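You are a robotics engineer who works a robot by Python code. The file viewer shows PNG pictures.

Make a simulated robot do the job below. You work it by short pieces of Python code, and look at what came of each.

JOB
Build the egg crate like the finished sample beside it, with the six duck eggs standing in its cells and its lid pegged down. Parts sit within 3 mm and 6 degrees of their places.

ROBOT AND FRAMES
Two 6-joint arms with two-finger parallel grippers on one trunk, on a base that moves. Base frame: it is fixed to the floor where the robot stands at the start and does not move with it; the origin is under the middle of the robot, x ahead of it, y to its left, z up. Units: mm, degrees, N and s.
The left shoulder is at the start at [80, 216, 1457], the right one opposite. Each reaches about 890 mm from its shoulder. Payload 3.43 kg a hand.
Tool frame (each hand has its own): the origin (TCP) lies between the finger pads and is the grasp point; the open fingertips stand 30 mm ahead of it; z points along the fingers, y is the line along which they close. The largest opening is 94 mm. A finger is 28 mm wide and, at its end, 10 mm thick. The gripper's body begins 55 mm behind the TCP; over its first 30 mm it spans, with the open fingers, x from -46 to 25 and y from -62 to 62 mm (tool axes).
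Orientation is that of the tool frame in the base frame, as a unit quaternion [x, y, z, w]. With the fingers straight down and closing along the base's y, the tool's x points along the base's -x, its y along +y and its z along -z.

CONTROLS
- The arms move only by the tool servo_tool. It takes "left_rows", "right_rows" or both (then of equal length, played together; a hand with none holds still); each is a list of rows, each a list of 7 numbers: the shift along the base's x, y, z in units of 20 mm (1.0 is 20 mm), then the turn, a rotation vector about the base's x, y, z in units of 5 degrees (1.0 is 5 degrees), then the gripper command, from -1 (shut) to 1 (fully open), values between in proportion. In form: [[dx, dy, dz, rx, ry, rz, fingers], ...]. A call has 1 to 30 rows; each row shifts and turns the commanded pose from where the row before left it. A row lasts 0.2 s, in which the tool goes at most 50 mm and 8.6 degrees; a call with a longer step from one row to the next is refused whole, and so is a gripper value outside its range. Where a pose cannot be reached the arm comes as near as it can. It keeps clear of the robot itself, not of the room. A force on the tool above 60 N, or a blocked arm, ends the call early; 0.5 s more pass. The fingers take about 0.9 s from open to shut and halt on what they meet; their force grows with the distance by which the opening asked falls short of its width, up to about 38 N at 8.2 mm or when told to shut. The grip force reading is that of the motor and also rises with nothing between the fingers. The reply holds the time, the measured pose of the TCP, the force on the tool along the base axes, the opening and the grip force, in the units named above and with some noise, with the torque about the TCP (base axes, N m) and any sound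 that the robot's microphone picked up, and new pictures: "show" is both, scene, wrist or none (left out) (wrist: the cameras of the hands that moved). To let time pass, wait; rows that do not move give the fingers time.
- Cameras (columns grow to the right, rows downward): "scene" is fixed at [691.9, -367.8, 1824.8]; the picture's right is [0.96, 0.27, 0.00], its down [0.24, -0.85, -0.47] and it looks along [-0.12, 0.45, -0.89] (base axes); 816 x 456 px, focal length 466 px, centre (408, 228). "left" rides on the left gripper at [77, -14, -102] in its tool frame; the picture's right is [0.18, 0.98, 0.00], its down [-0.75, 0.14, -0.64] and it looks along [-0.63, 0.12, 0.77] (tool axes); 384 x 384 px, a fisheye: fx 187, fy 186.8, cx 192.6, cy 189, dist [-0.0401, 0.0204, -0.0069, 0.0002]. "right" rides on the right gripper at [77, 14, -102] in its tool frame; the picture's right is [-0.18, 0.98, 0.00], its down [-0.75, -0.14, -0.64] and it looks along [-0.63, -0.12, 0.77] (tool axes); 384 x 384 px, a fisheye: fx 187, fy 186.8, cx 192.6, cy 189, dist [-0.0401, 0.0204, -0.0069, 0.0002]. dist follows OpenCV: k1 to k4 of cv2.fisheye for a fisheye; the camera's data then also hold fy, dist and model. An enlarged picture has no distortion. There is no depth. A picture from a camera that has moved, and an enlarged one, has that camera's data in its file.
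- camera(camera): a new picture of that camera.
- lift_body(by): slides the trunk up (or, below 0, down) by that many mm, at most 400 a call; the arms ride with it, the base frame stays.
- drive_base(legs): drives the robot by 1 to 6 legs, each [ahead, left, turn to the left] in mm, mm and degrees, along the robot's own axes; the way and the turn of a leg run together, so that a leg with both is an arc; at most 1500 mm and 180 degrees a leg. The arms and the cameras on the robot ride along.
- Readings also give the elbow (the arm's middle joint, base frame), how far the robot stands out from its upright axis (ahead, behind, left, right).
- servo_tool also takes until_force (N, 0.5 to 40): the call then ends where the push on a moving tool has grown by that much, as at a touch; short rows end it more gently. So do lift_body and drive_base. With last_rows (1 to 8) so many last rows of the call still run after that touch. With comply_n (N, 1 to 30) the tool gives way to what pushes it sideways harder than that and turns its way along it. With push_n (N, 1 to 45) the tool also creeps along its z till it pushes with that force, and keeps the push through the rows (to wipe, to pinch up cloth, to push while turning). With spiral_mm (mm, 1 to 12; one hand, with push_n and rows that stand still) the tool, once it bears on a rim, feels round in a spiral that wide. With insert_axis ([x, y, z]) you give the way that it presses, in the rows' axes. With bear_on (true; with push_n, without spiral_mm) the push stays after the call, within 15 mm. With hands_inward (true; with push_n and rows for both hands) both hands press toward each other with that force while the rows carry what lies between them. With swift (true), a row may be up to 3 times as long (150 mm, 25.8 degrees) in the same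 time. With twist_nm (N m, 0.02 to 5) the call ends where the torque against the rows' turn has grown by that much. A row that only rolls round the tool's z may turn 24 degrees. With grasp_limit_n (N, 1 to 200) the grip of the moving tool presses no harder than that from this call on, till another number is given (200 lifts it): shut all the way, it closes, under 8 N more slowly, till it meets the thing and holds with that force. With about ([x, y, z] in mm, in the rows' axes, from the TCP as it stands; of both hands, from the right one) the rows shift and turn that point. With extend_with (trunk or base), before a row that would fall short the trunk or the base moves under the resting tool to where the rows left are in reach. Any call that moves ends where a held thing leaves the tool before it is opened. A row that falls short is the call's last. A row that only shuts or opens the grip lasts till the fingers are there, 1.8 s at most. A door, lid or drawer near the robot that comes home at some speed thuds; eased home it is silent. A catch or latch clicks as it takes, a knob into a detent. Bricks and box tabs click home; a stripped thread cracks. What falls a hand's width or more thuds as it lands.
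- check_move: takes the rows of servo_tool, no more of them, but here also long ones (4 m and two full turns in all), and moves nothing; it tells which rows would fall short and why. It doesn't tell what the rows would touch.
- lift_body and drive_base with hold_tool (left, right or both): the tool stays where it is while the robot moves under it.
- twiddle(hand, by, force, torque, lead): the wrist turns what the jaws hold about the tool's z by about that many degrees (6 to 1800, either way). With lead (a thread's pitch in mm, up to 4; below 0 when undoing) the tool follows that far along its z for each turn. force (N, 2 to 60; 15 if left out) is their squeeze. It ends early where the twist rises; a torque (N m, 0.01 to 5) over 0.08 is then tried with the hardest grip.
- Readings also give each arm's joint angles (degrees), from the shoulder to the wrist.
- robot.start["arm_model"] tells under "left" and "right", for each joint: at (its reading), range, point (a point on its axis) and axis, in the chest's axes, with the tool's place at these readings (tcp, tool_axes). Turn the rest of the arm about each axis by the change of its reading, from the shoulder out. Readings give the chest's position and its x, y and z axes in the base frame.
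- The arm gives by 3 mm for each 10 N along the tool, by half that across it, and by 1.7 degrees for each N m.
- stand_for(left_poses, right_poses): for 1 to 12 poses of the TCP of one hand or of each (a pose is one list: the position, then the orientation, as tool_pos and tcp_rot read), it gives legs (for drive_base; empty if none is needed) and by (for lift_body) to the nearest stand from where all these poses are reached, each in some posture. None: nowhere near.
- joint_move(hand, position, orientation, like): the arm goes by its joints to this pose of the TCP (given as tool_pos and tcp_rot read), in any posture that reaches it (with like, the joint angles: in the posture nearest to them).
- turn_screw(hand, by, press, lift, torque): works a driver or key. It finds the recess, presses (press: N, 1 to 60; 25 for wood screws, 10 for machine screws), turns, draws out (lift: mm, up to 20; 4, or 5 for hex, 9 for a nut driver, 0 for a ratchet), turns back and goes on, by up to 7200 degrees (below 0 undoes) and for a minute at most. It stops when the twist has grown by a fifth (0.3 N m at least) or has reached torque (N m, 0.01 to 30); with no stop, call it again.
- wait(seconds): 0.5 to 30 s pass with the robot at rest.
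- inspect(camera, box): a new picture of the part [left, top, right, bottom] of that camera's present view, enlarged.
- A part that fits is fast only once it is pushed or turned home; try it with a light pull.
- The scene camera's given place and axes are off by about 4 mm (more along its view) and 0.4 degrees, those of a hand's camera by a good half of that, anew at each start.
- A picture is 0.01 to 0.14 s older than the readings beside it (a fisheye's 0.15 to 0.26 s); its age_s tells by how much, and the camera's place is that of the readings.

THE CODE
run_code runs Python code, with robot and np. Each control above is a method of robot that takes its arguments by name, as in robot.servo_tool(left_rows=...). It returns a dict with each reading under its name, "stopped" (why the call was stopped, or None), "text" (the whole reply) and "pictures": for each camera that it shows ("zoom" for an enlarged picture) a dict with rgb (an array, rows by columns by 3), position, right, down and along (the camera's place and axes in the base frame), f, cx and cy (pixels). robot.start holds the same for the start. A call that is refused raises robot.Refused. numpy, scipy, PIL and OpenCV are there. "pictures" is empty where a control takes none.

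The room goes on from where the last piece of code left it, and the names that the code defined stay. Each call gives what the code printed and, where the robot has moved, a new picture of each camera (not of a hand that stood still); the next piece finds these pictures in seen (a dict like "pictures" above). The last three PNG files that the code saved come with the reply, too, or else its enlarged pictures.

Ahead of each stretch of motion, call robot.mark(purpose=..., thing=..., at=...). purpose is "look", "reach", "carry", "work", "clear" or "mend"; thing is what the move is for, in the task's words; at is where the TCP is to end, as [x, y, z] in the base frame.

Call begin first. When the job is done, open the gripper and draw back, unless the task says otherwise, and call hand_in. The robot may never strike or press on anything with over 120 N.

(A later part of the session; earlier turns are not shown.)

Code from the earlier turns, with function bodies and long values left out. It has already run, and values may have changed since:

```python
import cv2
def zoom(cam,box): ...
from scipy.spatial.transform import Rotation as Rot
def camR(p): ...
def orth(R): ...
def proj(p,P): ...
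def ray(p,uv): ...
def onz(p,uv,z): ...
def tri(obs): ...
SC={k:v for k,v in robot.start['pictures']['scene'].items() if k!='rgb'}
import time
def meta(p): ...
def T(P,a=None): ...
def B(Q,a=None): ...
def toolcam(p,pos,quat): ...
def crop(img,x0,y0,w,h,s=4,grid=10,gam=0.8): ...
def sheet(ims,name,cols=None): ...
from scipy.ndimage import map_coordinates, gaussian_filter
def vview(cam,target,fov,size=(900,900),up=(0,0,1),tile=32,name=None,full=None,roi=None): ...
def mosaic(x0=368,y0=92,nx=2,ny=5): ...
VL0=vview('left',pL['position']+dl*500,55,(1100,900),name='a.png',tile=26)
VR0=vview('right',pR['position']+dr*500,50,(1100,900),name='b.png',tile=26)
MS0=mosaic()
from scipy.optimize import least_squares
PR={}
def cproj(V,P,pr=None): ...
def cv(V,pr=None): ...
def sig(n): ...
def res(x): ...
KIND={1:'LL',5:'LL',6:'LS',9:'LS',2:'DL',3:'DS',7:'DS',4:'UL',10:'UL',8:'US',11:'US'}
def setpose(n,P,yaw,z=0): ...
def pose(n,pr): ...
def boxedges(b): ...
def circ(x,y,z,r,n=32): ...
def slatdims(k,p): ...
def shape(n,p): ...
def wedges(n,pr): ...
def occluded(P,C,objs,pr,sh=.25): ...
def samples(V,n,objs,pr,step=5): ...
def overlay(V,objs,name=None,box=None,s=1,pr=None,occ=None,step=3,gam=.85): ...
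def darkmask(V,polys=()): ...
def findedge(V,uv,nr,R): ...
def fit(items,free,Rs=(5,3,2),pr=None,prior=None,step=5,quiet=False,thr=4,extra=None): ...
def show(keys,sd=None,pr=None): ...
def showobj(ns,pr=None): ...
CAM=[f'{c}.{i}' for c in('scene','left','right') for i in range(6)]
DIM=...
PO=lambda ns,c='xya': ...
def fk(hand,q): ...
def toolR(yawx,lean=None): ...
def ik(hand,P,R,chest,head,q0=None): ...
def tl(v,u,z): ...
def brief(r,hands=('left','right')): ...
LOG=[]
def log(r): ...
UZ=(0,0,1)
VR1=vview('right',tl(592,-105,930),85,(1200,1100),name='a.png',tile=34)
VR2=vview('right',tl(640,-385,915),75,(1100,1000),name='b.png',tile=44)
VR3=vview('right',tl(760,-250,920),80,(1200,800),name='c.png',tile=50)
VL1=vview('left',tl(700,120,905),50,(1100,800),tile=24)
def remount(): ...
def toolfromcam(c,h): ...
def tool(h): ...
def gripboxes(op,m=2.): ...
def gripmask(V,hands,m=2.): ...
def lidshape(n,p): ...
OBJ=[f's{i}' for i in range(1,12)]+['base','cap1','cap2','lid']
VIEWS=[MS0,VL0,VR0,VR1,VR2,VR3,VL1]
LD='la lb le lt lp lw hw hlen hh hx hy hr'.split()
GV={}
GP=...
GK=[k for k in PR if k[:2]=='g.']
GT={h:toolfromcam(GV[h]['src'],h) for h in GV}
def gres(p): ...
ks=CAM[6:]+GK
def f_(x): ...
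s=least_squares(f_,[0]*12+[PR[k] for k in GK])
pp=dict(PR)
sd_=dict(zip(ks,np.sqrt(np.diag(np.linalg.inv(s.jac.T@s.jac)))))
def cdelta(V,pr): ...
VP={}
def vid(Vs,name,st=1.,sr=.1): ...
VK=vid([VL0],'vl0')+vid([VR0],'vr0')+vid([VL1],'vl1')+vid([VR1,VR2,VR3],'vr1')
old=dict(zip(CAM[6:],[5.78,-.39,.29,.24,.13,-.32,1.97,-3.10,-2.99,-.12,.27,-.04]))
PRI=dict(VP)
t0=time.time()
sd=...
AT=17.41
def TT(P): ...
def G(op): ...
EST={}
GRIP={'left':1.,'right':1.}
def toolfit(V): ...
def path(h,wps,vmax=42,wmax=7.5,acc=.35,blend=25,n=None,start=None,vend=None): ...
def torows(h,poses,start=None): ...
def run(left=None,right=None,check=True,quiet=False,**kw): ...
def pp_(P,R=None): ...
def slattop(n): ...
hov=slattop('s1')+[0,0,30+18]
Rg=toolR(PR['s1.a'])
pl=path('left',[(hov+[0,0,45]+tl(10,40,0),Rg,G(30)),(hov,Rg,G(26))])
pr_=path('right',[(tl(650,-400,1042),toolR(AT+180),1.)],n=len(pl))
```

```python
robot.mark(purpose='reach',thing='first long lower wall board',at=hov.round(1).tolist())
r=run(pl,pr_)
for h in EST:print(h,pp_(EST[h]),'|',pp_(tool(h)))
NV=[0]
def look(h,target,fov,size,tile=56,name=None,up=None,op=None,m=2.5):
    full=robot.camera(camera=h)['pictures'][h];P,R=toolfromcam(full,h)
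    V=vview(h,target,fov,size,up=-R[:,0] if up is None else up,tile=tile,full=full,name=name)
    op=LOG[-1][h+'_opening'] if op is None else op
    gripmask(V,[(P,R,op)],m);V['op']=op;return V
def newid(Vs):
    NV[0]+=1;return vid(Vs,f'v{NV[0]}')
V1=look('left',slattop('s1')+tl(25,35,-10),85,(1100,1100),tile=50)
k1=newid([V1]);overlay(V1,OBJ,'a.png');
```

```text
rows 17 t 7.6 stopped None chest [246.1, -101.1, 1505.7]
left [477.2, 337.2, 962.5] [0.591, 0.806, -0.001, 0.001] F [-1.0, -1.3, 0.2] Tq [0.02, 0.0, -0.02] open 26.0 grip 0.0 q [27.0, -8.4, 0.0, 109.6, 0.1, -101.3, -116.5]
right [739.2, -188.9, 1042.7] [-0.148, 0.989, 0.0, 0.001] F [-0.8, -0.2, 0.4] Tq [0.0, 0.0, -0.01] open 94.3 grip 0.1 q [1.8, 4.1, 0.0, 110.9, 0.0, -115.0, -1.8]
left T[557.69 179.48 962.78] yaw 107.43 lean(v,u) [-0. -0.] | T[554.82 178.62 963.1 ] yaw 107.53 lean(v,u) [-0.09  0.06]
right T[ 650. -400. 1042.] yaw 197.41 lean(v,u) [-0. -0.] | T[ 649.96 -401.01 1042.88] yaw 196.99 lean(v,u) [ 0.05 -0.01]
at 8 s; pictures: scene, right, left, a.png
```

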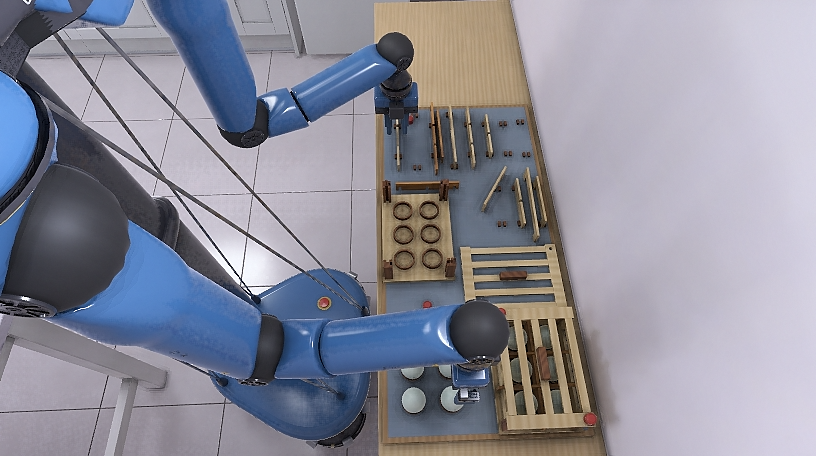

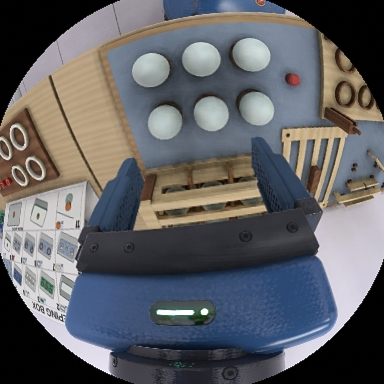

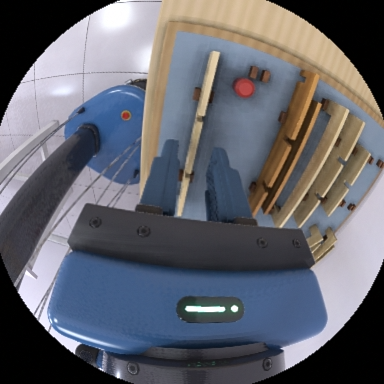

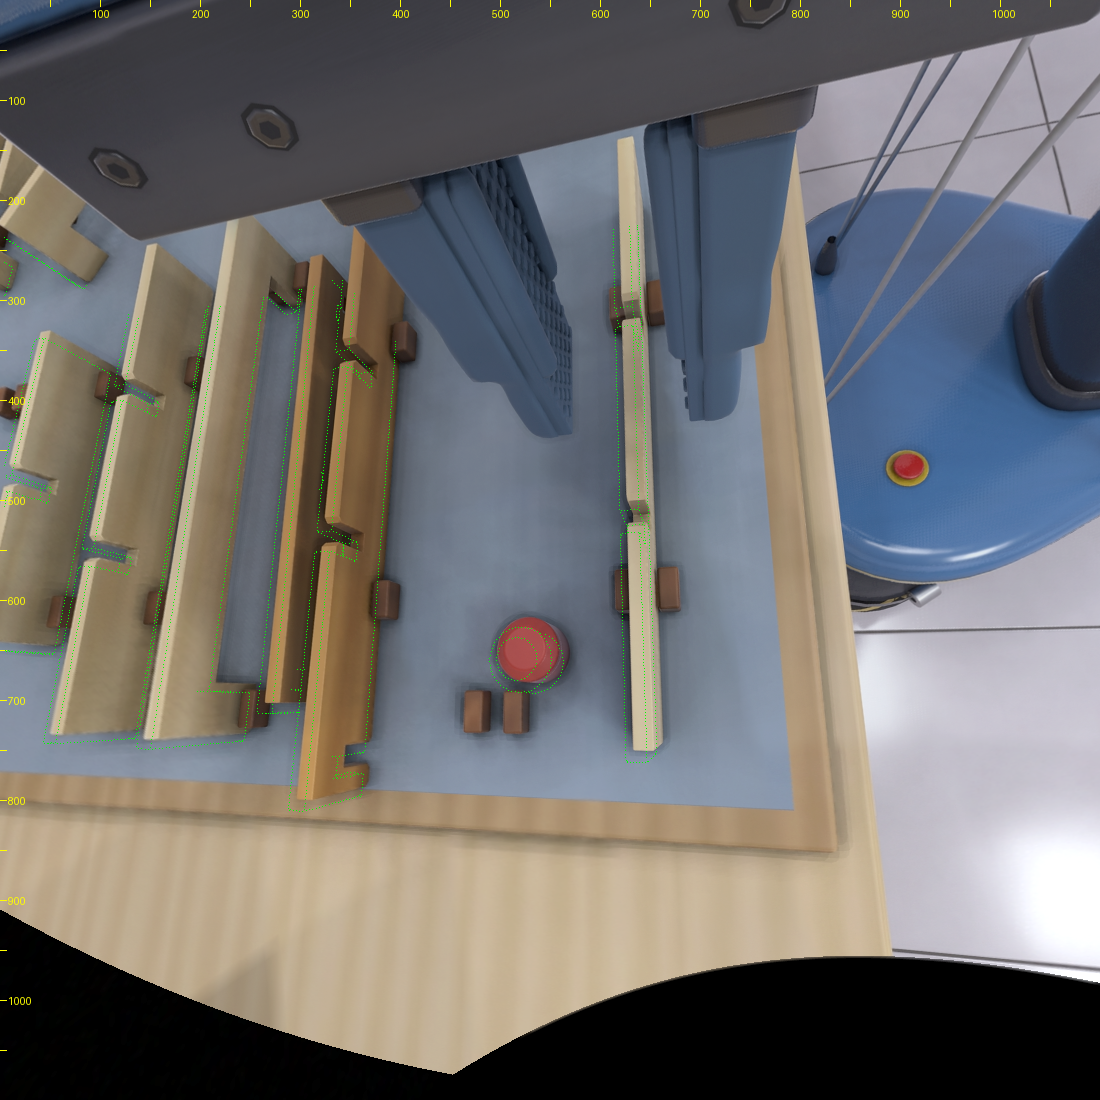

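```python
def fitview(Vs,keys,objs,Rs=(14,10,6,4,3,2),occ=None,step=7,**kw):
    pri={k:(0,3. if int(k[-1])<3 else .15) for k in keys}
    return fit([(V,objs,occ or OBJ) for V in Vs],keys,Rs=Rs,prior=pri,step=step,**kw)
sd=fitview([V1],k1,OBJ);show(k1,sd);print(pp_(toolfit(V1)))
V2=look('right',tl(620,-370,910),90,(1200,1000),tile=50);V3=look('right',tl(650,-200,910),50,(900,800),tile=36,up=UZ)
k2=newid([V2,V3]);sd=fitview([V2,V3],k2,['base','lid','cap2'],Rs=(8,6,4,3,2));show(k2,sd);print(pp_(toolfit(V2)))
overlay(V1,OBJ,'a.png',(0,150,850,850),1);overlay(V2,OBJ,'b.png');overlay(V3,OBJ,'c.png');
```

```text
n 1216 med px 0.31 within1 0.91
v1.0=2.27±0.10  v1.1=-1.47±0.15  v1.2=-1.80±0.11  v1.3=0.04±0.04  v1.4=0.03±0.03  v1.5=-0.04±0.03
T[556.68 181.36 963.48] yaw 107.58 lean(v,u) [-0.05  0.07]
n 2431 med px 0.33 within1 0.81
v2.0=0.32±0.11  v2.1=0.26±0.15  v2.2=-0.10±0.15  v2.3=0.01±0.02  v2.4=0.10±0.02  v2.5=-0.10±0.02
T[ 650.16 -400.51 1043.1 ] yaw 197.13 lean(v,u) [ 0.06 -0.  ]
at 8 s; pictures: a.png, b.png, c.png
```

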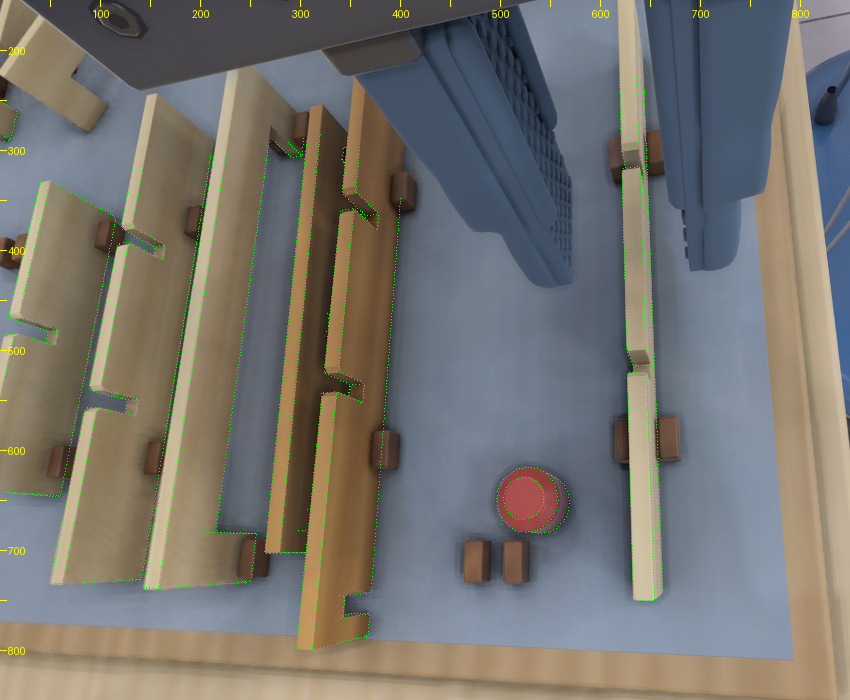

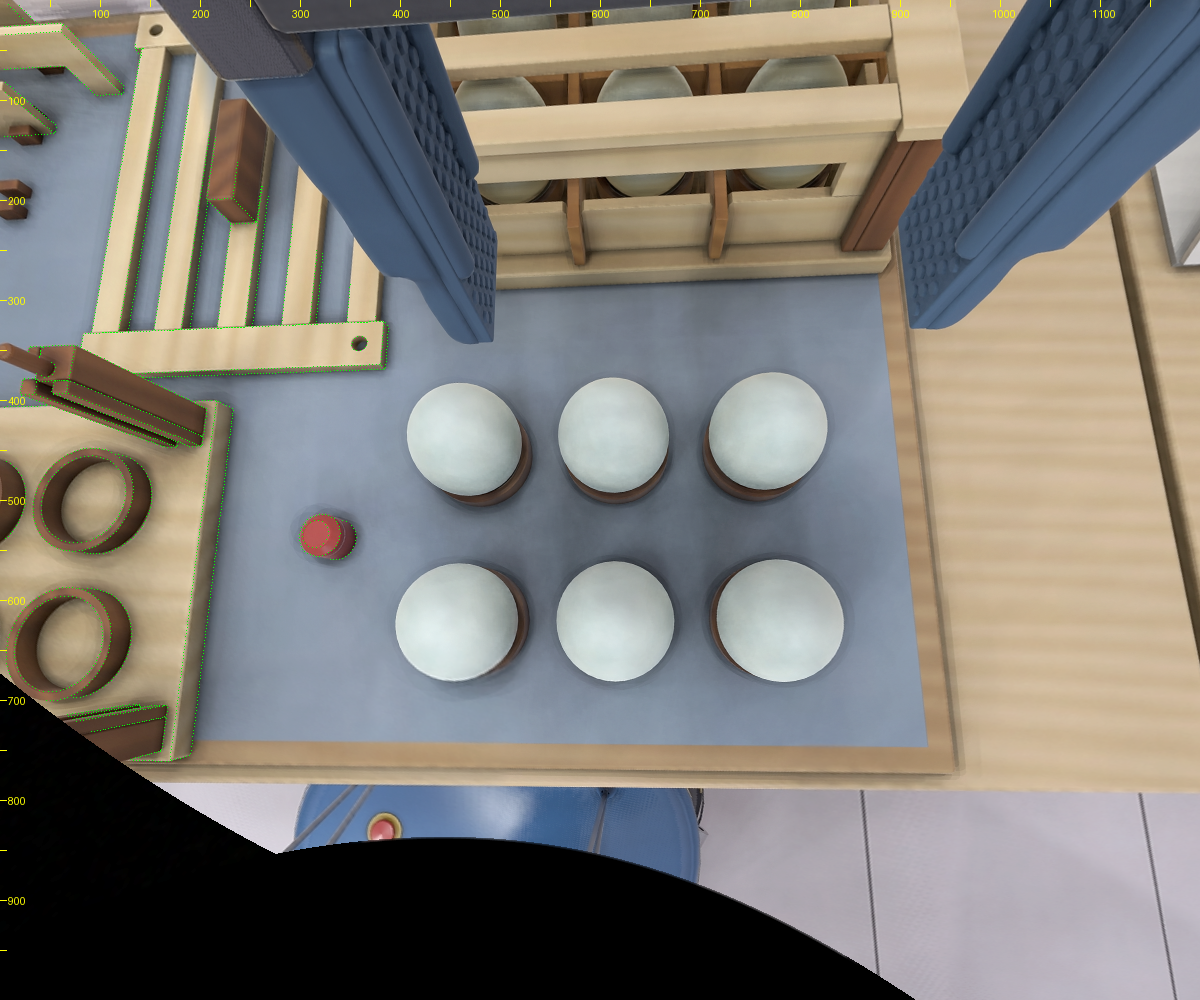

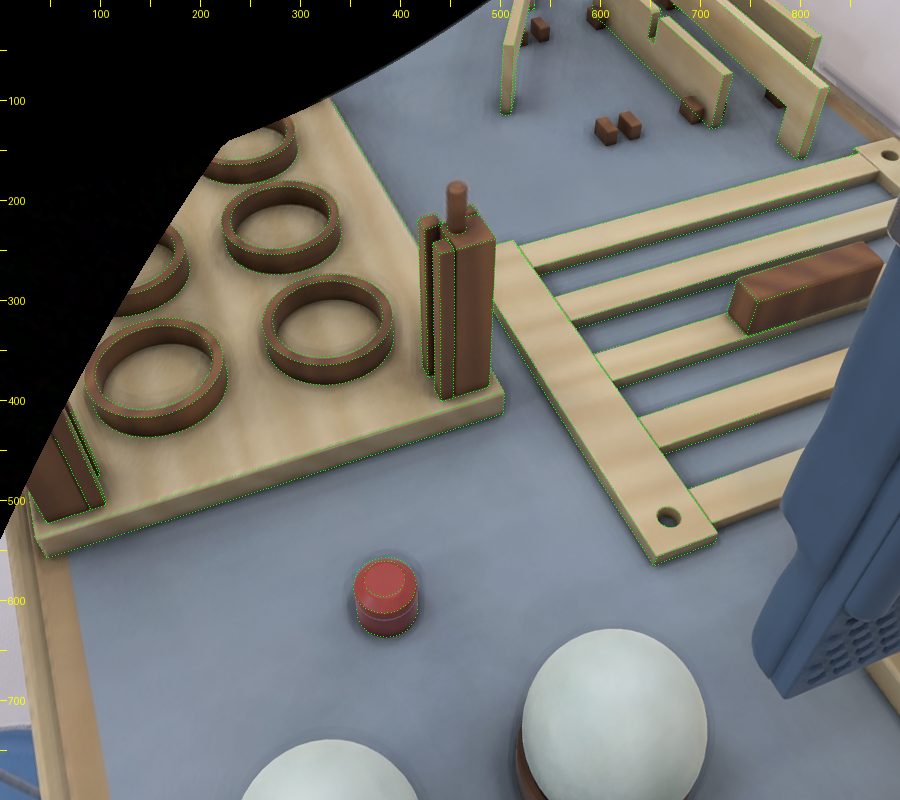

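```python
print(TT(tri([(cv(V3),(457,186)),(cv(MS0),(505.5,1000)),(cv(VR1),(861,654))])[0]),PR['z0']+PR['tb']+PR['H'])
VIEWS+= [V1,V2,V3]
for V in(V1,V2,V3):V['w']=.5
VK+=k1+k2;PRI=dict(VP);PRI['pitch']=(60,.03)
t0=time.time()
sd=fit([(V,OBJ,OBJ) for V in VIEWS],CAM+VK+GK+DIM+LD+PO(OBJ[:12]+['lid'])+PO(['cap1','cap2'],'xy'),Rs=(3,2,2),step=9,prior=PRI,extra=gres)
print(time.time()-t0);show(CAM,sd);show(VK);show(GK+DIM+LD,sd);showobj(OBJ);print(pp_(toolfit(V1)),pp_(tool('left')))
```

```text
[ 657.22 -183.43  978.76] 963.0957140110186
n 13713 med px 0.25 within1 0.93
71.36768937110901
scene.0=1.42±0.95  scene.1=-0.57±1.07  scene.2=5.34±0.89  scene.3=0.02±0.05  scene.4=0.34±0.04  scene.5=-0.04±0.05  left.0=-0.99±0.17  left.1=0.24±0.19  left.2=2.24±0.61  left.3=0.07±0.06  left.4=0.06±0.06  left.5=-0.19±0.05  right.0=-1.63±0.15  right.1=-1.94±0.19  right.2=0.48±0.62  right.3=-0.10±0.05  right.4=0.21±0.06  right.5=0.04±0.05
vl0.0=1.57  vl0.1=0.15  vl0.2=1.20  vl0.3=0.02  vl0.4=-0.01  vl0.5=0.00  vr0.0=-0.54  vr0.1=0.77  vr0.2=0.07  vr0.3=-0.01  vr0.4=0.00  vr0.5=-0.02  vl1.0=-0.36  vl1.1=-0.73  vl1.2=-0.40  vl1.3=0.02  vl1.4=-0.00  vl1.5=0.04  vr1.0=-1.23  vr1.1=-0.98  vr1.2=-1.00  vr1.3=-0.09  vr1.4=-0.05  vr1.5=-0.01  v1.0=1.84  v1.1=-0.55  v1.2=-0.84  v1.3=0.04  v1.4=0.06  v1.5=0.01  v2.0=0.06  v2.1=0.12  v2.2=-0.39  v2.3=-0.01  v2.4=0.02  v2.5=-0.07
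g.xs=24.55±0.47  g.zs=-64.15±0.50  g.y1=39.32±0.37  g.y2=21.55±0.21  g.w=13.53±0.13  g.xr=23.85±0.56  g.yr=47.04±0.50  g.zr=-74.11±0.51  g.xt=14.18±1.29  g.yt=61.43±1.23  g.zt=0.10±2.02  g.op=47.92±0.20  z0=887.59±0.71  t=4.91±0.04  hl=27.59±0.11  hu=35.70±0.11  hd=27.60±0.12  Ll=177.83±0.24  Ls=117.95±0.23  Ldl=207.41±0.41  Lds=147.39±0.29  nw=6.21±0.15  nd=14.09±0.24  nb=14.39±0.33  pitch=59.99±0.03  leg=15.74±0.18  legh=18.05±0.17  ba=76.53±0.09  bb=106.64±0.11  tb=11.64±0.13  H=64.21±0.13  wx=63.96±0.08  wy=93.96±0.11  g=3.13±0.06  cx0=59.69±0.07  cx1=72.67±0.08  cy0=90.00±0.10  cy1=102.57±0.10  dp=4.62±0.07  dx=63.86±0.19  dy=93.92±0.20  ro=22.44±0.03  ri=18.90±0.04  rh=9.78±0.08  capr=8.94±0.05  caph=17.17±0.29  capr2=5.75±0.09  caph2=13.91±0.22  la=74.82±0.10  lb=104.67±0.12  le=21.54±0.09  lt=5.55±0.11  lp=31.95±0.03  lw=13.84±0.06  hw=12.88±0.21  hlen=54.55±0.35  hh=17.75±0.24  hx=63.86±0.13  hy=93.90±0.15  hr=3.76±0.08
s1 T [556.97 180.45   0.  ] yaw 107.4 r,p 0.0 0.0
s2 T [646.91 180.54   0.  ] yaw 107.39 r,p 0.0 0.0
s3 T [661.55 185.78   0.  ] yaw 108.38 r,p 0.0 0.0
s4 T [691.82 180.61   0.  ] yaw 107.42 r,p 0.0 0.0
s5 T [736.79 180.79   0.  ] yaw 107.39 r,p 0.0 0.0
s6 T [781.78 180.95   0.  ] yaw 107.39 r,p 0.0 0.0
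s7 T [623.13  39.93   0.  ] yaw 16.92 r,p 0.0 0.0
s8 T [777.4   23.78   0.  ] yaw 75.84 r,p 0.0 0.0
s9 T [832.34 -13.81   0.  ] yaw 107.36 r,p 0.0 0.0
s10 T [856.65 -19.11   0.  ] yaw 106.09 r,p 0.0 0.0
s11 T [877.22 -13.6    0.  ] yaw 107.36 r,p 0.0 0.0
base T [593.87 -87.27   0.  ] yaw 17.41 r,p 0.0 0.0
cap1 T [589.58 244.27   0.  ] yaw 0.0 r,p 0.0 0.0
cap2 T [ 608.46 -249.54    0.  ] yaw 0.0 r,p 0.0 0.0
lid T [ 792.93 -190.81    0.  ] yaw -72.54 r,p 0.0 0.0
T[556.58 179.99 963.34] yaw 107.56 lean(v,u) [-0.05  0.01] T[554.82 178.62 963.1 ] yaw 107.53 lean(v,u) [-0.09  0.06]
at 8 s; pictures: none, as the robot has not moved
```

```python
EST['left']=toolfit(V1)
HT={'L':28.,'U':36.,'D':28.}
def grasp_pose(n,depth,flip=False,off=0.):
    o,R=pose(n,PR);return o+R@[off,0,HT[KIND[int(n[1:])][0]]-depth+30],toolR(PR[n+'.a']+(180 if flip else 0))
def still(p,g,k=1): return [(p[0],p[1],g)]*k
gp=grasp_pose('s1',14)
robot.mark(purpose='reach',thing='first long lower wall board',at=gp[0].round(1).tolist())
pl=path('left',[(gp[0]+[0,0,18],gp[1],G(20)),(gp[0],gp[1],G(16))],vmax=25,blend=8)
r=run(pl+still(gp,-1))
V4=look('left',slattop('s1')+tl(25,35,-10),85,(1100,1000),tile=50);k4=newid([V4])
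others=[o for o in OBJ if o!='s1']
sd=fitview([V4],k4,others);show(k4,sd);print(pp_(toolfit(V4)),'| aim',pp_(gp))
overlay(V4,OBJ,'a.png');
```

```text
rows 5 t 9.5 stopped None chest [246.2, -101.0, 1505.7]
left [479.5, 335.6, 930.6] [0.591, 0.806, -0.002, 0.001] F [-0.7, 1.1, -0.2] Tq [0.0, 0.0, -0.04] open 3.9 grip 37.3 q [26.5, -8.3, 0.0, 103.9, 0.1, -95.7, -116.0]
n 859 med px 0.23 within1 0.94
v3.0=1.78±0.10  v3.1=-1.07±0.14  v3.2=0.91±0.13  v3.3=0.05±0.04  v3.4=0.07±0.04  v3.5=0.11±0.03
T[558.02 177.18 930.78] yaw 107.51 lean(v,u) [-0.16  0.12] | aim T[557.63 178.41 931.59] yaw 107.40 lean(v,u) [0. 0.]
at 10 s; pictures: scene, left, a.png
```

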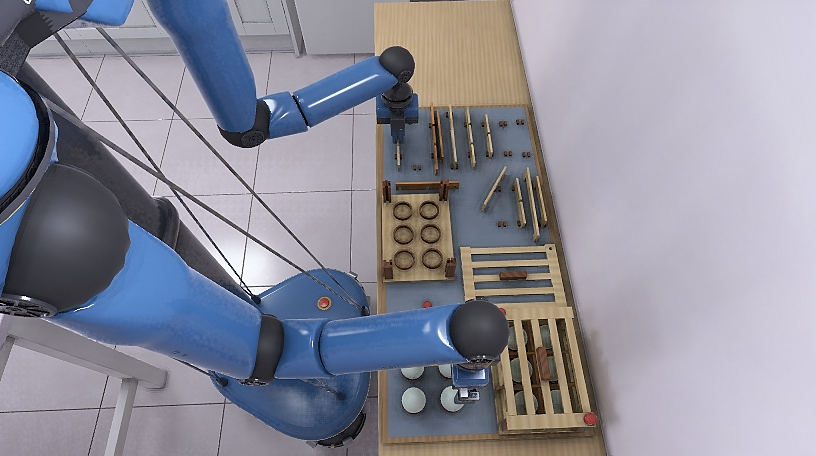

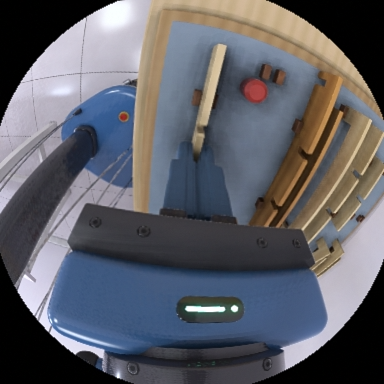

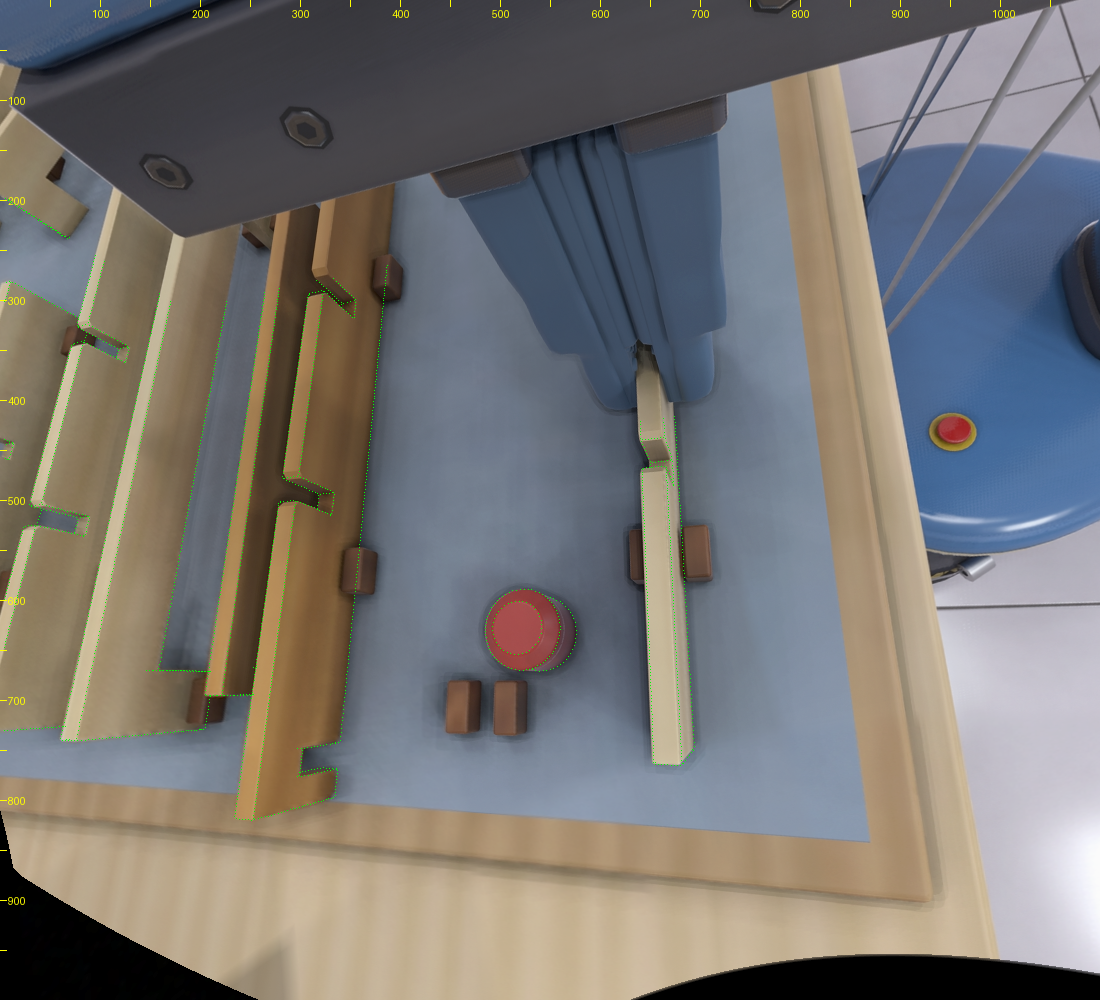

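```python
def setfull(n,o,R):
    a,p,r=Rot.from_matrix(R).as_euler('ZYX',degrees=True);PR.update({n+'.x':o[0],n+'.y':o[1],n+'.z':o[2]-PR['z0'],n+'.a':a,n+'.p':p,n+'.r':r})
def inhand(n,tp):
    o,R=pose(n,PR);return tp[1].T@(o-tp[0]),tp[1].T@R
def showih(ih):
    e=Rot.from_matrix(ih[1]@np.diag([1,-1,-1]).T if ih[1][0,0]>0 else ih[1]@np.diag([-1,1,-1]).T).as_rotvec();print('in hand',ih[0],'rot',np.degrees(e))
def fitobj(Vs,n,comp='xyzarp',Rs=(6,4,3,2),sg=dict(x=2,y=2,z=.7,a=.5,r=.5,p=.5),occ=None,step=4):
    ks=[f'{n}.{c}' for c in comp];return fit([(V,[n],occ or OBJ) for V in Vs],ks,Rs=Rs,prior={k:(PR[k],sg[k[-1]]) for k in ks},step=step)
def scenez(P,w=136,h=76):
    uv=proj(cv(SCV),P)[0];x=int(np.clip(uv[0]-w/2,0,816-w));y=int(np.clip(uv[1]-h/2,0,456-h));z=zoom('scene',[x,y,x+w,y+h])
    V=dict(z);V.update({k:SC[k] for k in('position','right','down','along')});V.update(cam='scene',src=SC);return V
SCV=dict(SC,cam='scene',src=SC)
def scenev(P,hands,m=4):
    V=scenez(P);gripmask(V,hands,m);return V
EST['left']=toolfit(V4)
S4=scenev(slattop('s1')+tl(0,-50,0),[(*EST['left'],4)])
sd=fitobj([V4,S4],'s1');show(sd,sd);IH=inhand('s1',EST['left']);showih(IH)
def cr(X,Y,Z):
    o,R=pose('base',PR);return o+R@[X,Y,12+Z]
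def slot_pose(X,Y,Z,yaw):
    return cr(X,Y,Z),Rot.from_euler('z',PR['base.a']+yaw,degrees=True).as_matrix()
def toolfor(op,ih):
    R=op[1]@ih[1].T;return op[0]-R@ih[0],R
hp=toolfor(slot_pose(-64,-.7,64+3,90),IH);print(pp_(hp))
P0=EST['left'][0]
w=[(P0+[0,0,30],EST['left'][1],-1),(P0+tl(-8,-25,102),hp[1],-1),(hp[0]+tl(3,0,25),hp[1],-1),(hp[0],hp[1],-1)]
pl=path('left',w,blend=18,vmax=40);print([np.round(TT(p[0])).tolist() for p in pl])
```

```text
n 404 med px 0.25 within1 0.93
s1.x=479.08±0.05  s1.y=337.16±0.09  s1.z=-0.41±0.19  s1.a=107.48±0.03  s1.r=0.25±0.13  s1.p=-0.05±0.17
in hand [ 1.31  0.09 43.6 ] rot [0.13 0.21 0.04]
T[ 529.36  -91.3  1010.19] yaw 107.45 lean(v,u) [-0.21 -0.13]
[[558.0, 177.0, 941.0], [558.0, 176.0, 964.0], [554.0, 165.0, 997.0], [550.0, 151.0, 1029.0], [548.0, 118.0, 1033.0], [545.0, 82.0, 1033.0], [542.0, 45.0, 1034.0], [540.0, 9.0, 1034.0], [537.0, -27.0, 1035.0], [534.0, -63.0, 1035.0], [532.0, -89.0, 1032.0], [530.0, -91.0, 1018.0], [529.0, -91.0, 1010.0]]
at 10 s; pictures: 604_zoom.png
```

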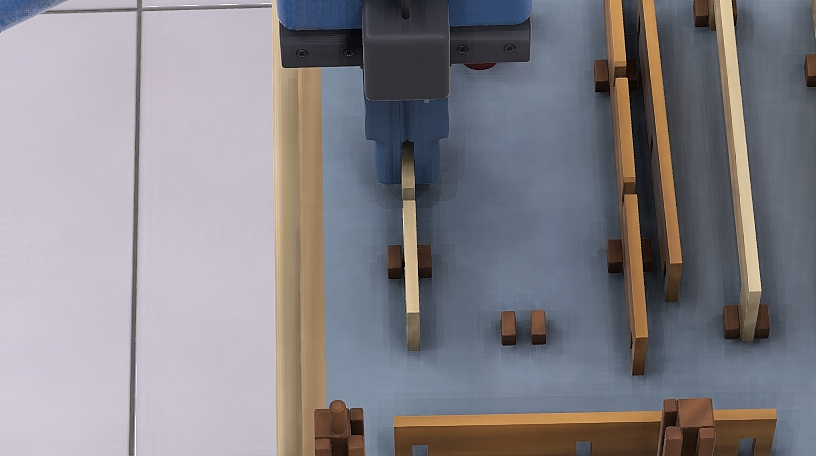

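```python
def cleanih(ih):
    "the pads hold a board square: keep its slide and pitch only"
    D=np.diag([1,-1,-1.]) if ih[1][0,0]>0 else np.diag([-1,1,-1.])
    e=Rot.from_matrix(ih[1]@D.T).as_rotvec();return ih[0],Rot.from_rotvec([e[0]*.3,e[1]*.6,e[2]]).as_matrix()@D
IH=cleanih(IH);hp=toolfor(slot_pose(-64,-.5,64+3,90),IH)
w=[(P0+[0,0,30],EST['left'][1],-1),(P0+tl(-8,-25,102),hp[1],-1),(hp[0]+tl(3,-3,25),hp[1],-1),(hp[0],hp[1],-1)]
pl=path('left',w,blend=16,vmax=36)
robot.mark(purpose='carry',thing='first long lower wall board',at=hp[0].round(1).tolist())
r=run(pl+still(hp,-1))
def place_obj(n,tp,ih): setfull(n,tp[0]+tp[1]@ih[0],tp[1]@ih[1])
def incrate(n):
    o,R=pose(n,PR);ob,Rb=pose('base',PR);L=slatdims(KIND[int(n[1:])],PR)[0]
    f=lambda q:Rb.T@(o+R@q-ob)-[0,0,12]
    e=Rot.from_matrix(Rb.T@R).as_euler('ZYX',degrees=True)
    print(n,'ends',f(np.array([L/2,0,0])),f(np.array([-L/2,0,0])),'mid',f(np.zeros(3)),'yaw,pitch,roll',e)
def survey(n,ih,h='left',xo=60,fov=70,size=(800,900),mv=False,sP=None,Rs=(12,8,5,3,2)):
    tp=tool(h);place_obj(n,EST[h],ih)
    V=look(h,tp[0]+tp[1]@[xo,0,55],fov,size,tile=48);k=newid([V])
    oth=[o for o in OBJ if o!=n and (o=='base' or not mv)]
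    fitview([V],k,oth,Rs=Rs);tp=toolfit(V);print('tool',pp_(tp),'| aim',pp_(EST[h]),'| read',pp_(tool(h)))
    EST[h]=tp;place_obj(n,tp,ih)
    S=scenev(tp[0]+tp[1]@[-60,0,50] if sP is None else sP,[(*tp,LOG[-1][h+'_opening'])])
    return V,S,k
V5,S5,k5=survey('s1',IH);incrate('s1')
sd=fitobj([V5,S5],'s1',Rs=(4,3,2));show(sd,sd);incrate('s1');showih(inhand('s1',EST['left']))
overlay(V5,OBJ,'a.png');overlay(S5,OBJ,'b.png',(250,60,600,400),3);
```

```text
rows 15 t 12.8 stopped None chest [246.3, -101.1, 1505.7]
left [531.7, 72.1, 1011.2] [0.591, 0.806, -0.002, 0.001] F [-0.1, -0.1, 0.0] Tq [0.01, 0.01, 0.01] open 3.9 grip 38.1 q [-28.4, -11.0, 0.0, 120.7, 0.3, -109.7, -61.0]
n 1133 med px 0.42 within1 0.82
tool T[ 529.2   -90.19 1010.79] yaw 107.55 lean(v,u) [-0.23  0.14] | aim T[ 529.43  -91.16 1010.19] yaw 107.45 lean(v,u) [-0.13 -0.04] | read T[ 527.07  -92.11 1010.66] yaw 107.57 lean(v,u) [-0.18  0.28]
s1 ends [-64.52  89.31  67.43] [-64.21 -88.52  67.76] mid [-64.36   0.39  67.59] yaw,pitch,roll [90.1   0.11  0.18]
n 357 med px 0.39 within1 0.84
s1.x=531.60±0.08  s1.y=73.54±0.13  s1.z=78.96±0.24  s1.a=107.60±0.04  s1.r=0.23±0.18  s1.p=-0.41±0.26
s1 ends [-64.58  89.48  67.6 ] [-64.02 -88.35  66.33] mid [-64.3    0.57  66.96] yaw,pitch,roll [90.18 -0.41  0.23]
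in hand [ 1.48  0.16 44.23] rot [ 0.09  0.64 -0.05]
at 13 s; pictures: scene, left, a.png, b.png
```

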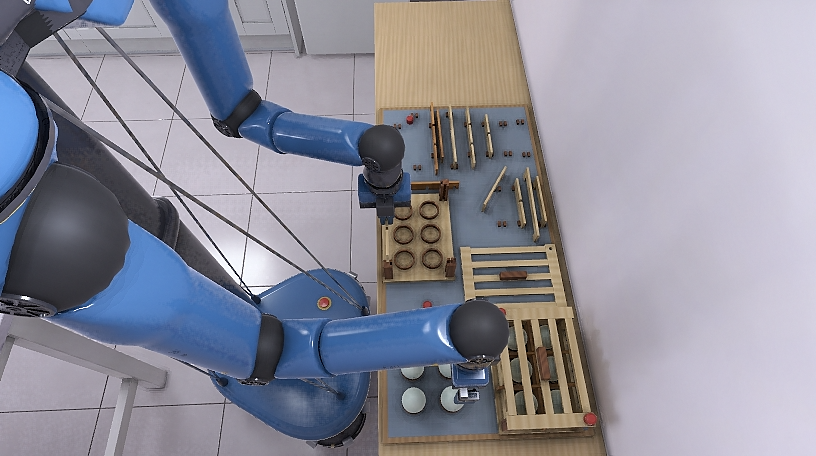

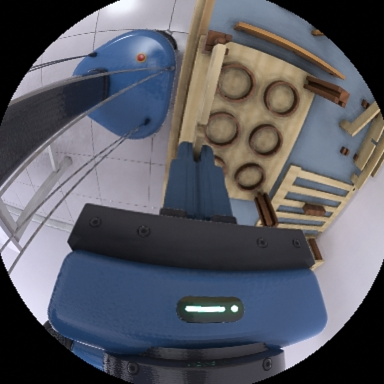

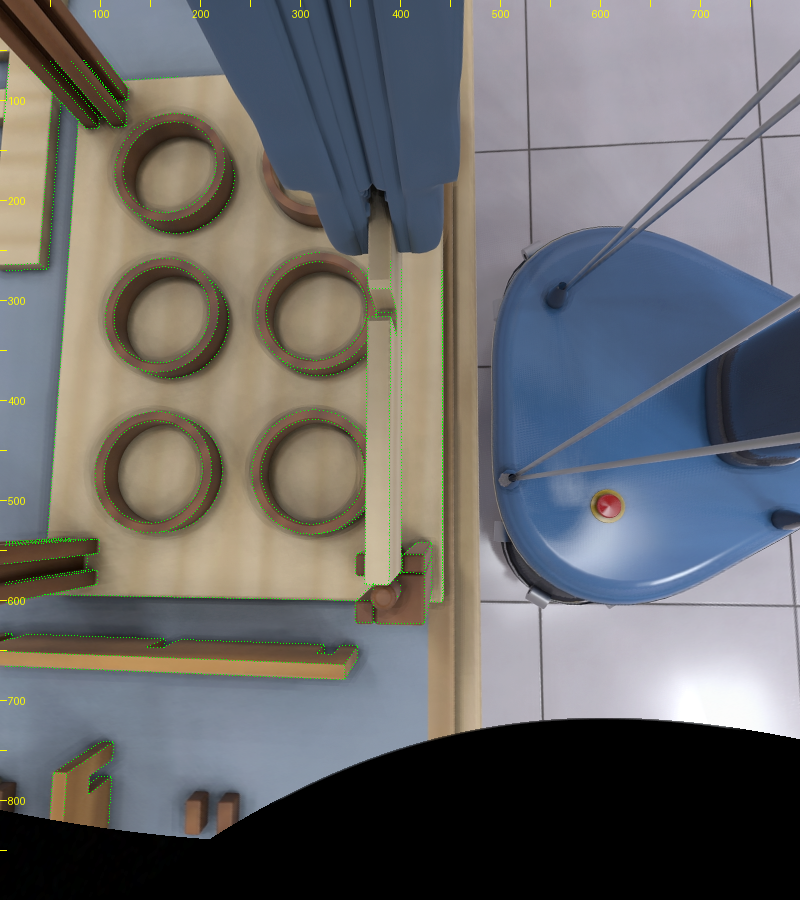

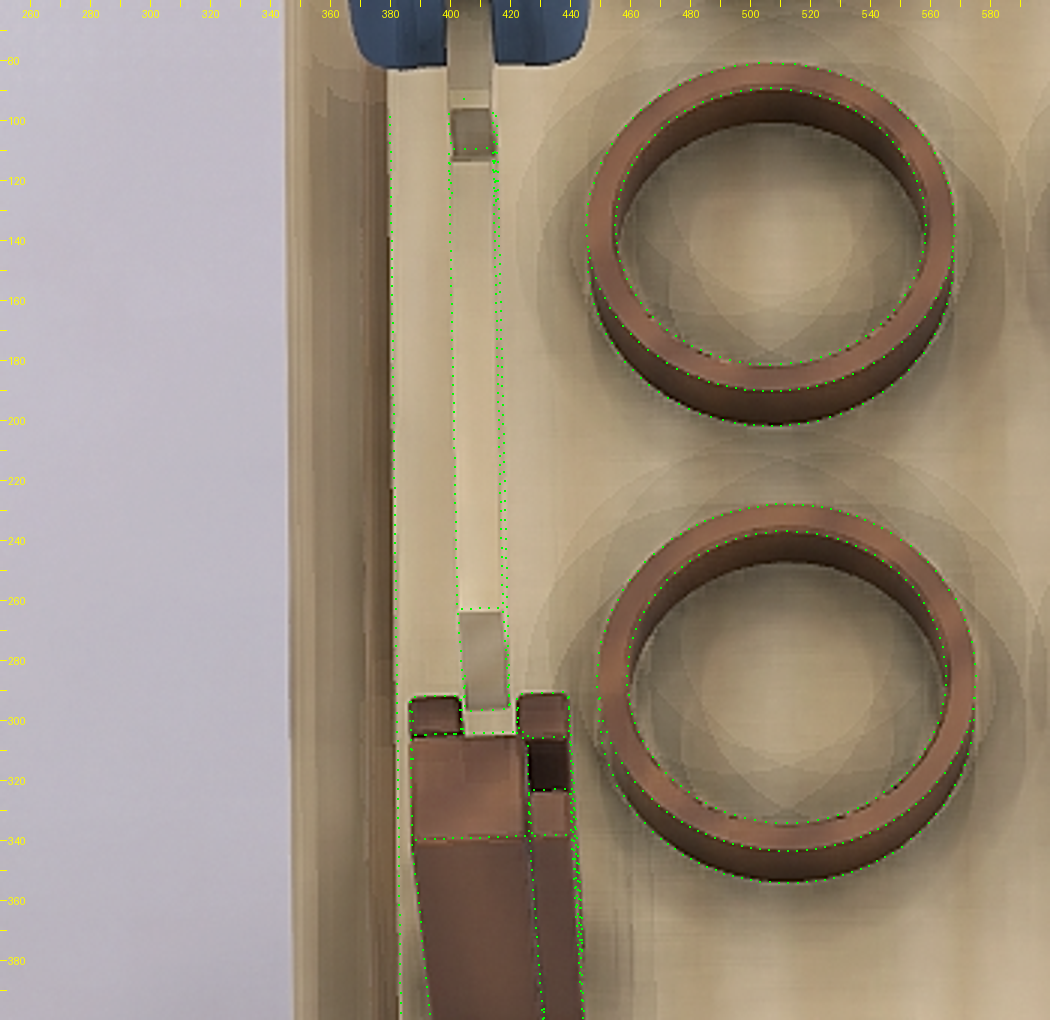

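```python
place_obj('s1',EST['left'],IH);o,R=pose('s1',PR)
for q in([-89,0,28],[-89,0,0],[-33.1,0,28],[-26.9,0,28]):print(q,cproj(S5,o+R@q))
col=S5['rgb'][:,406:412].astype(float).mean((1,2));g=np.abs(np.gradient(gaussian_filter(col,.6)));print([(i+.5,round(g[i])) for i in range(60,350) if g[i]>4 and g[i]>=g[i-1] and g[i]>g[i+1]])
print(cproj(S5,cr(-64,-89.7,64)),cproj(S5,cr(-64,-102.7,64)))
P,Rt=EST['left'];print('finger tips',cproj(S5,[P+Rt@[-13.5,y,30] for y in(-2.5,2.5)]))
Z5=look('left',cr(-64,89,80),24,(700,700),tile=48);Z5['id']=V5['id'];overlay(Z5,OBJ,'a.png',gam=.7);
Z6=look('left',cr(-64,25,90),24,(700,700),tile=48);Z6['id']=V5['id'];Z6['mask'][:]=True;overlay(Z6,OBJ,'b.png',gam=.7);
```

```text
[-89, 0, 28] [[409.21 260.49]]
[-89, 0, 0] [[411.8  295.66]]
[-33.1, 0, 28] [[406.35 107.56]]
[-26.9, 0, 28] [[406.04  91.13]]
[(60.5, 8), (66.5, 5), (90.5, 9), (96.5, 27), (113.5, 26), (263.5, 27), (294.5, 5), (296.5, 22), (305.5, 42), (337.5, 7), (340.5, 10)]
[[412.86 303.22]] [[413.48 339.27]]
finger tips [[399.19  79.81]
 [413.89  79.37]]
at 13 s; pictures: a.png, b.png
```

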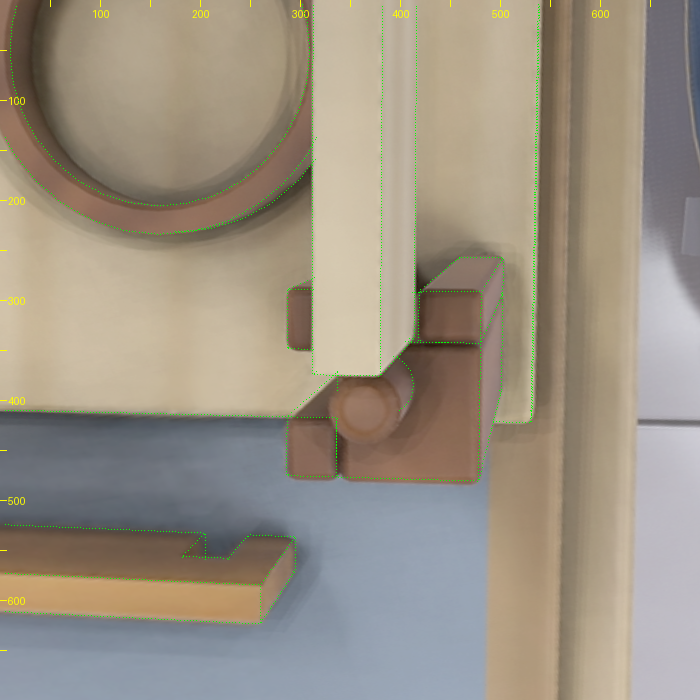

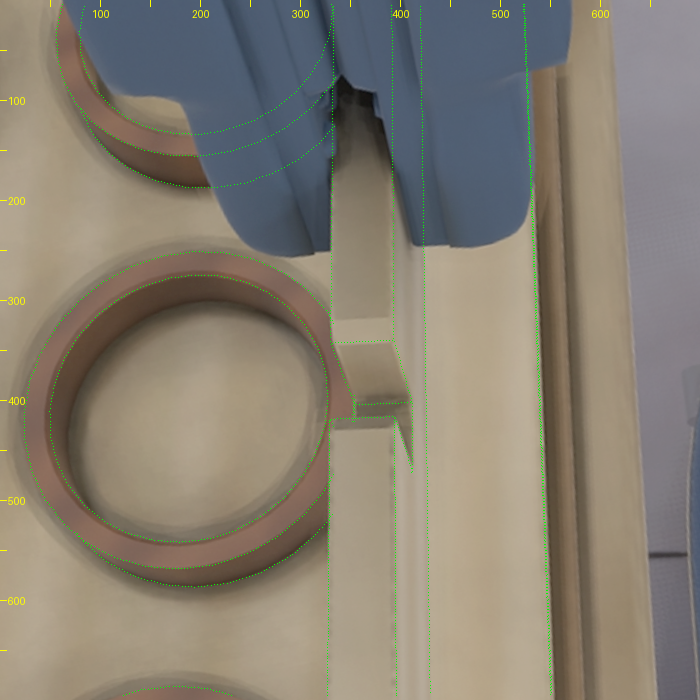

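```python
PR.update(cy0=90.2,cx0=60.2)
def lin(h,pts,step):
    "straight rows through poses, at most step mm each"
    out=[];P,R=EST[h];g0=GRIP[h]
    for p,r,g in pts:
        k=max(1,int(np.ceil(np.linalg.norm(p-P)/step-1e-6)));rv=Rot.from_matrix(r@R.T).as_rotvec()
        out+=[(P+(p-P)*i/k,Rot.from_rotvec(rv*i/k).as_matrix()@R,g0+(g-g0)*i/k if g>-1 else -1) for i in range(1,k+1)];P,R,g0=p,r,g
    return out
def seat(n,ih,X,Y,yaw,Ztop,Zseat,h='left',f=4,over=1.5):
    a=toolfor(slot_pose(X,Y,Ztop,yaw),ih);b=toolfor(slot_pose(X,Y,Zseat-over,yaw),ih)
    r=run(**{h:lin(h,[(*a,-1),(*b,-1)],5)},until_force=f)
    tp=tool(h);place_obj(n,tp,ih);incrate(n);return r
IH=(np.array([1.45,.1,43.9]),IH[1])
robot.mark(purpose='carry',thing='first long lower wall board',at=toolfor(slot_pose(-64,0,0,90),IH)[0].round(1).tolist())
r=seat('s1',IH,-64,0,90,66,0);print(r['text'][:300])
```

```text
rows 15 t 16.6 stopped stopped in row 15 (left hand): the force on the tool changed by as much as was asked; the commanded pose now lies on the row's line, as far along as the tool got chest [246.2, -101.1, 1505.6]
left [531.4, 70.1, 943.4] [0.594, 0.804, 0.001, 0.003] F [-0.8, 0.2, -0.2] Tq [-0.01, 0.01, 0.06] open 3.9 grip 37.9 q [-28.6, -12.5, 0.0, 109.8, 0.0, -96.9, -61.4]
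s1 ends [-65.35  87.07  -0.58] [-66.44 -90.76  -0.51] mid [-65.9   -1.84  -0.55] yaw,pitch,roll [89.65  0.02 -0.17]
t: 16.6
left_tool_pos: [531.4, 70.1, 943.4]
left_tcp_rot: [0.594, 0.804, 0.001, 0.003]
left_contact_force: [-0.8, 0.2, -0.2]
left_ft_torque: [-0.01, 0.01, 0.06]
left_opening: 3.9
left_grip_force: 37.9
left_joint angles: [-28.6, -12.5, 0.0, 109.8, 0.0, -96.9, -61.4]
left_elbow: [217.5, 135.0, 1145.9]
at 17 s; pictures: scene, left
```

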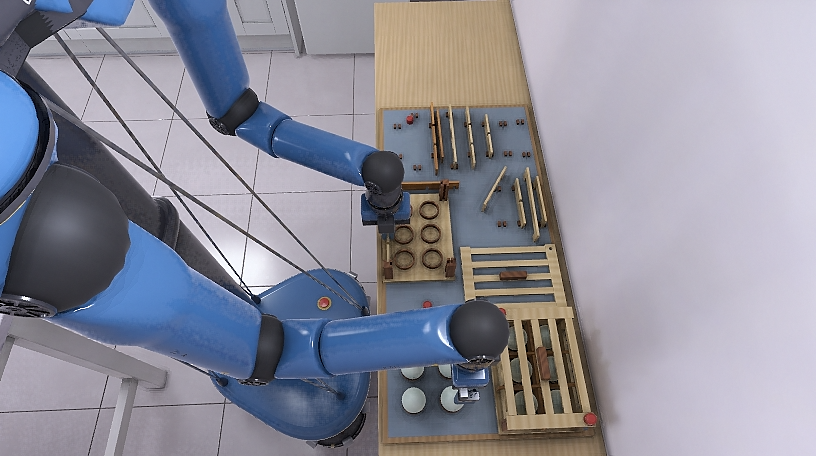

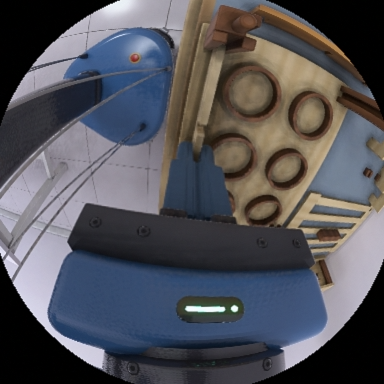

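```python
def basefit(Vs=None,objs=None,Rs=(5,3,2)):
    b0=np.array([PR['base.x'],PR['base.y'],PR['base.a']])
    hands=[(*EST[h],LOG[-1][h+'_opening']) for h in EST]
    Vs=Vs or [scenev(cr(0,45,10),hands),scenev(cr(0,-50,10),hands)]
    sd=fit([(V,['base'],OBJ) for V in Vs],PO(['base']),Rs=Rs,step=5)
    d=np.array([PR['base.x'],PR['base.y'],PR['base.a']])-b0;print('base moved',TT([d[0],d[1],0])[:2],round(d[2],2),'sd',np.array(list(sd.values())))
    return Vs
PLACED={}
def putin(n,X,Y,Z,yaw): PLACED[n]=(X,Y,Z,yaw);setfull(n,*slot_pose(X,Y,Z,yaw))
def sync():
    for n,a in PLACED.items(): setfull(n,*slot_pose(*a))
putin('s1',-64,0,0,90)
Ss=basefit();sync()
V6=look('left',cr(-20,30,10),90,(1000,900),tile=50);k6=newid([V6]);fitview([V6],k6,OBJ);print(pp_(toolfit(V6)),pp_(tool('left')))
overlay(V6,OBJ,'a.png');overlay(Ss[1],OBJ,'b.png');
```

```text
n 1921 med px 0.35 within1 0.86
base moved [0.06 0.03] -0.04 sd [0.02 0.02 0.01]
n 1696 med px 0.39 within1 0.8
T[529.35 -90.87 942.66] yaw 107.11 lean(v,u) [-0.15 -0.37] T[527.38 -92.63 942.95] yaw 107.10 lean(v,u) [-0.15 -0.21]
at 17 s; pictures: a.png, b.png
```

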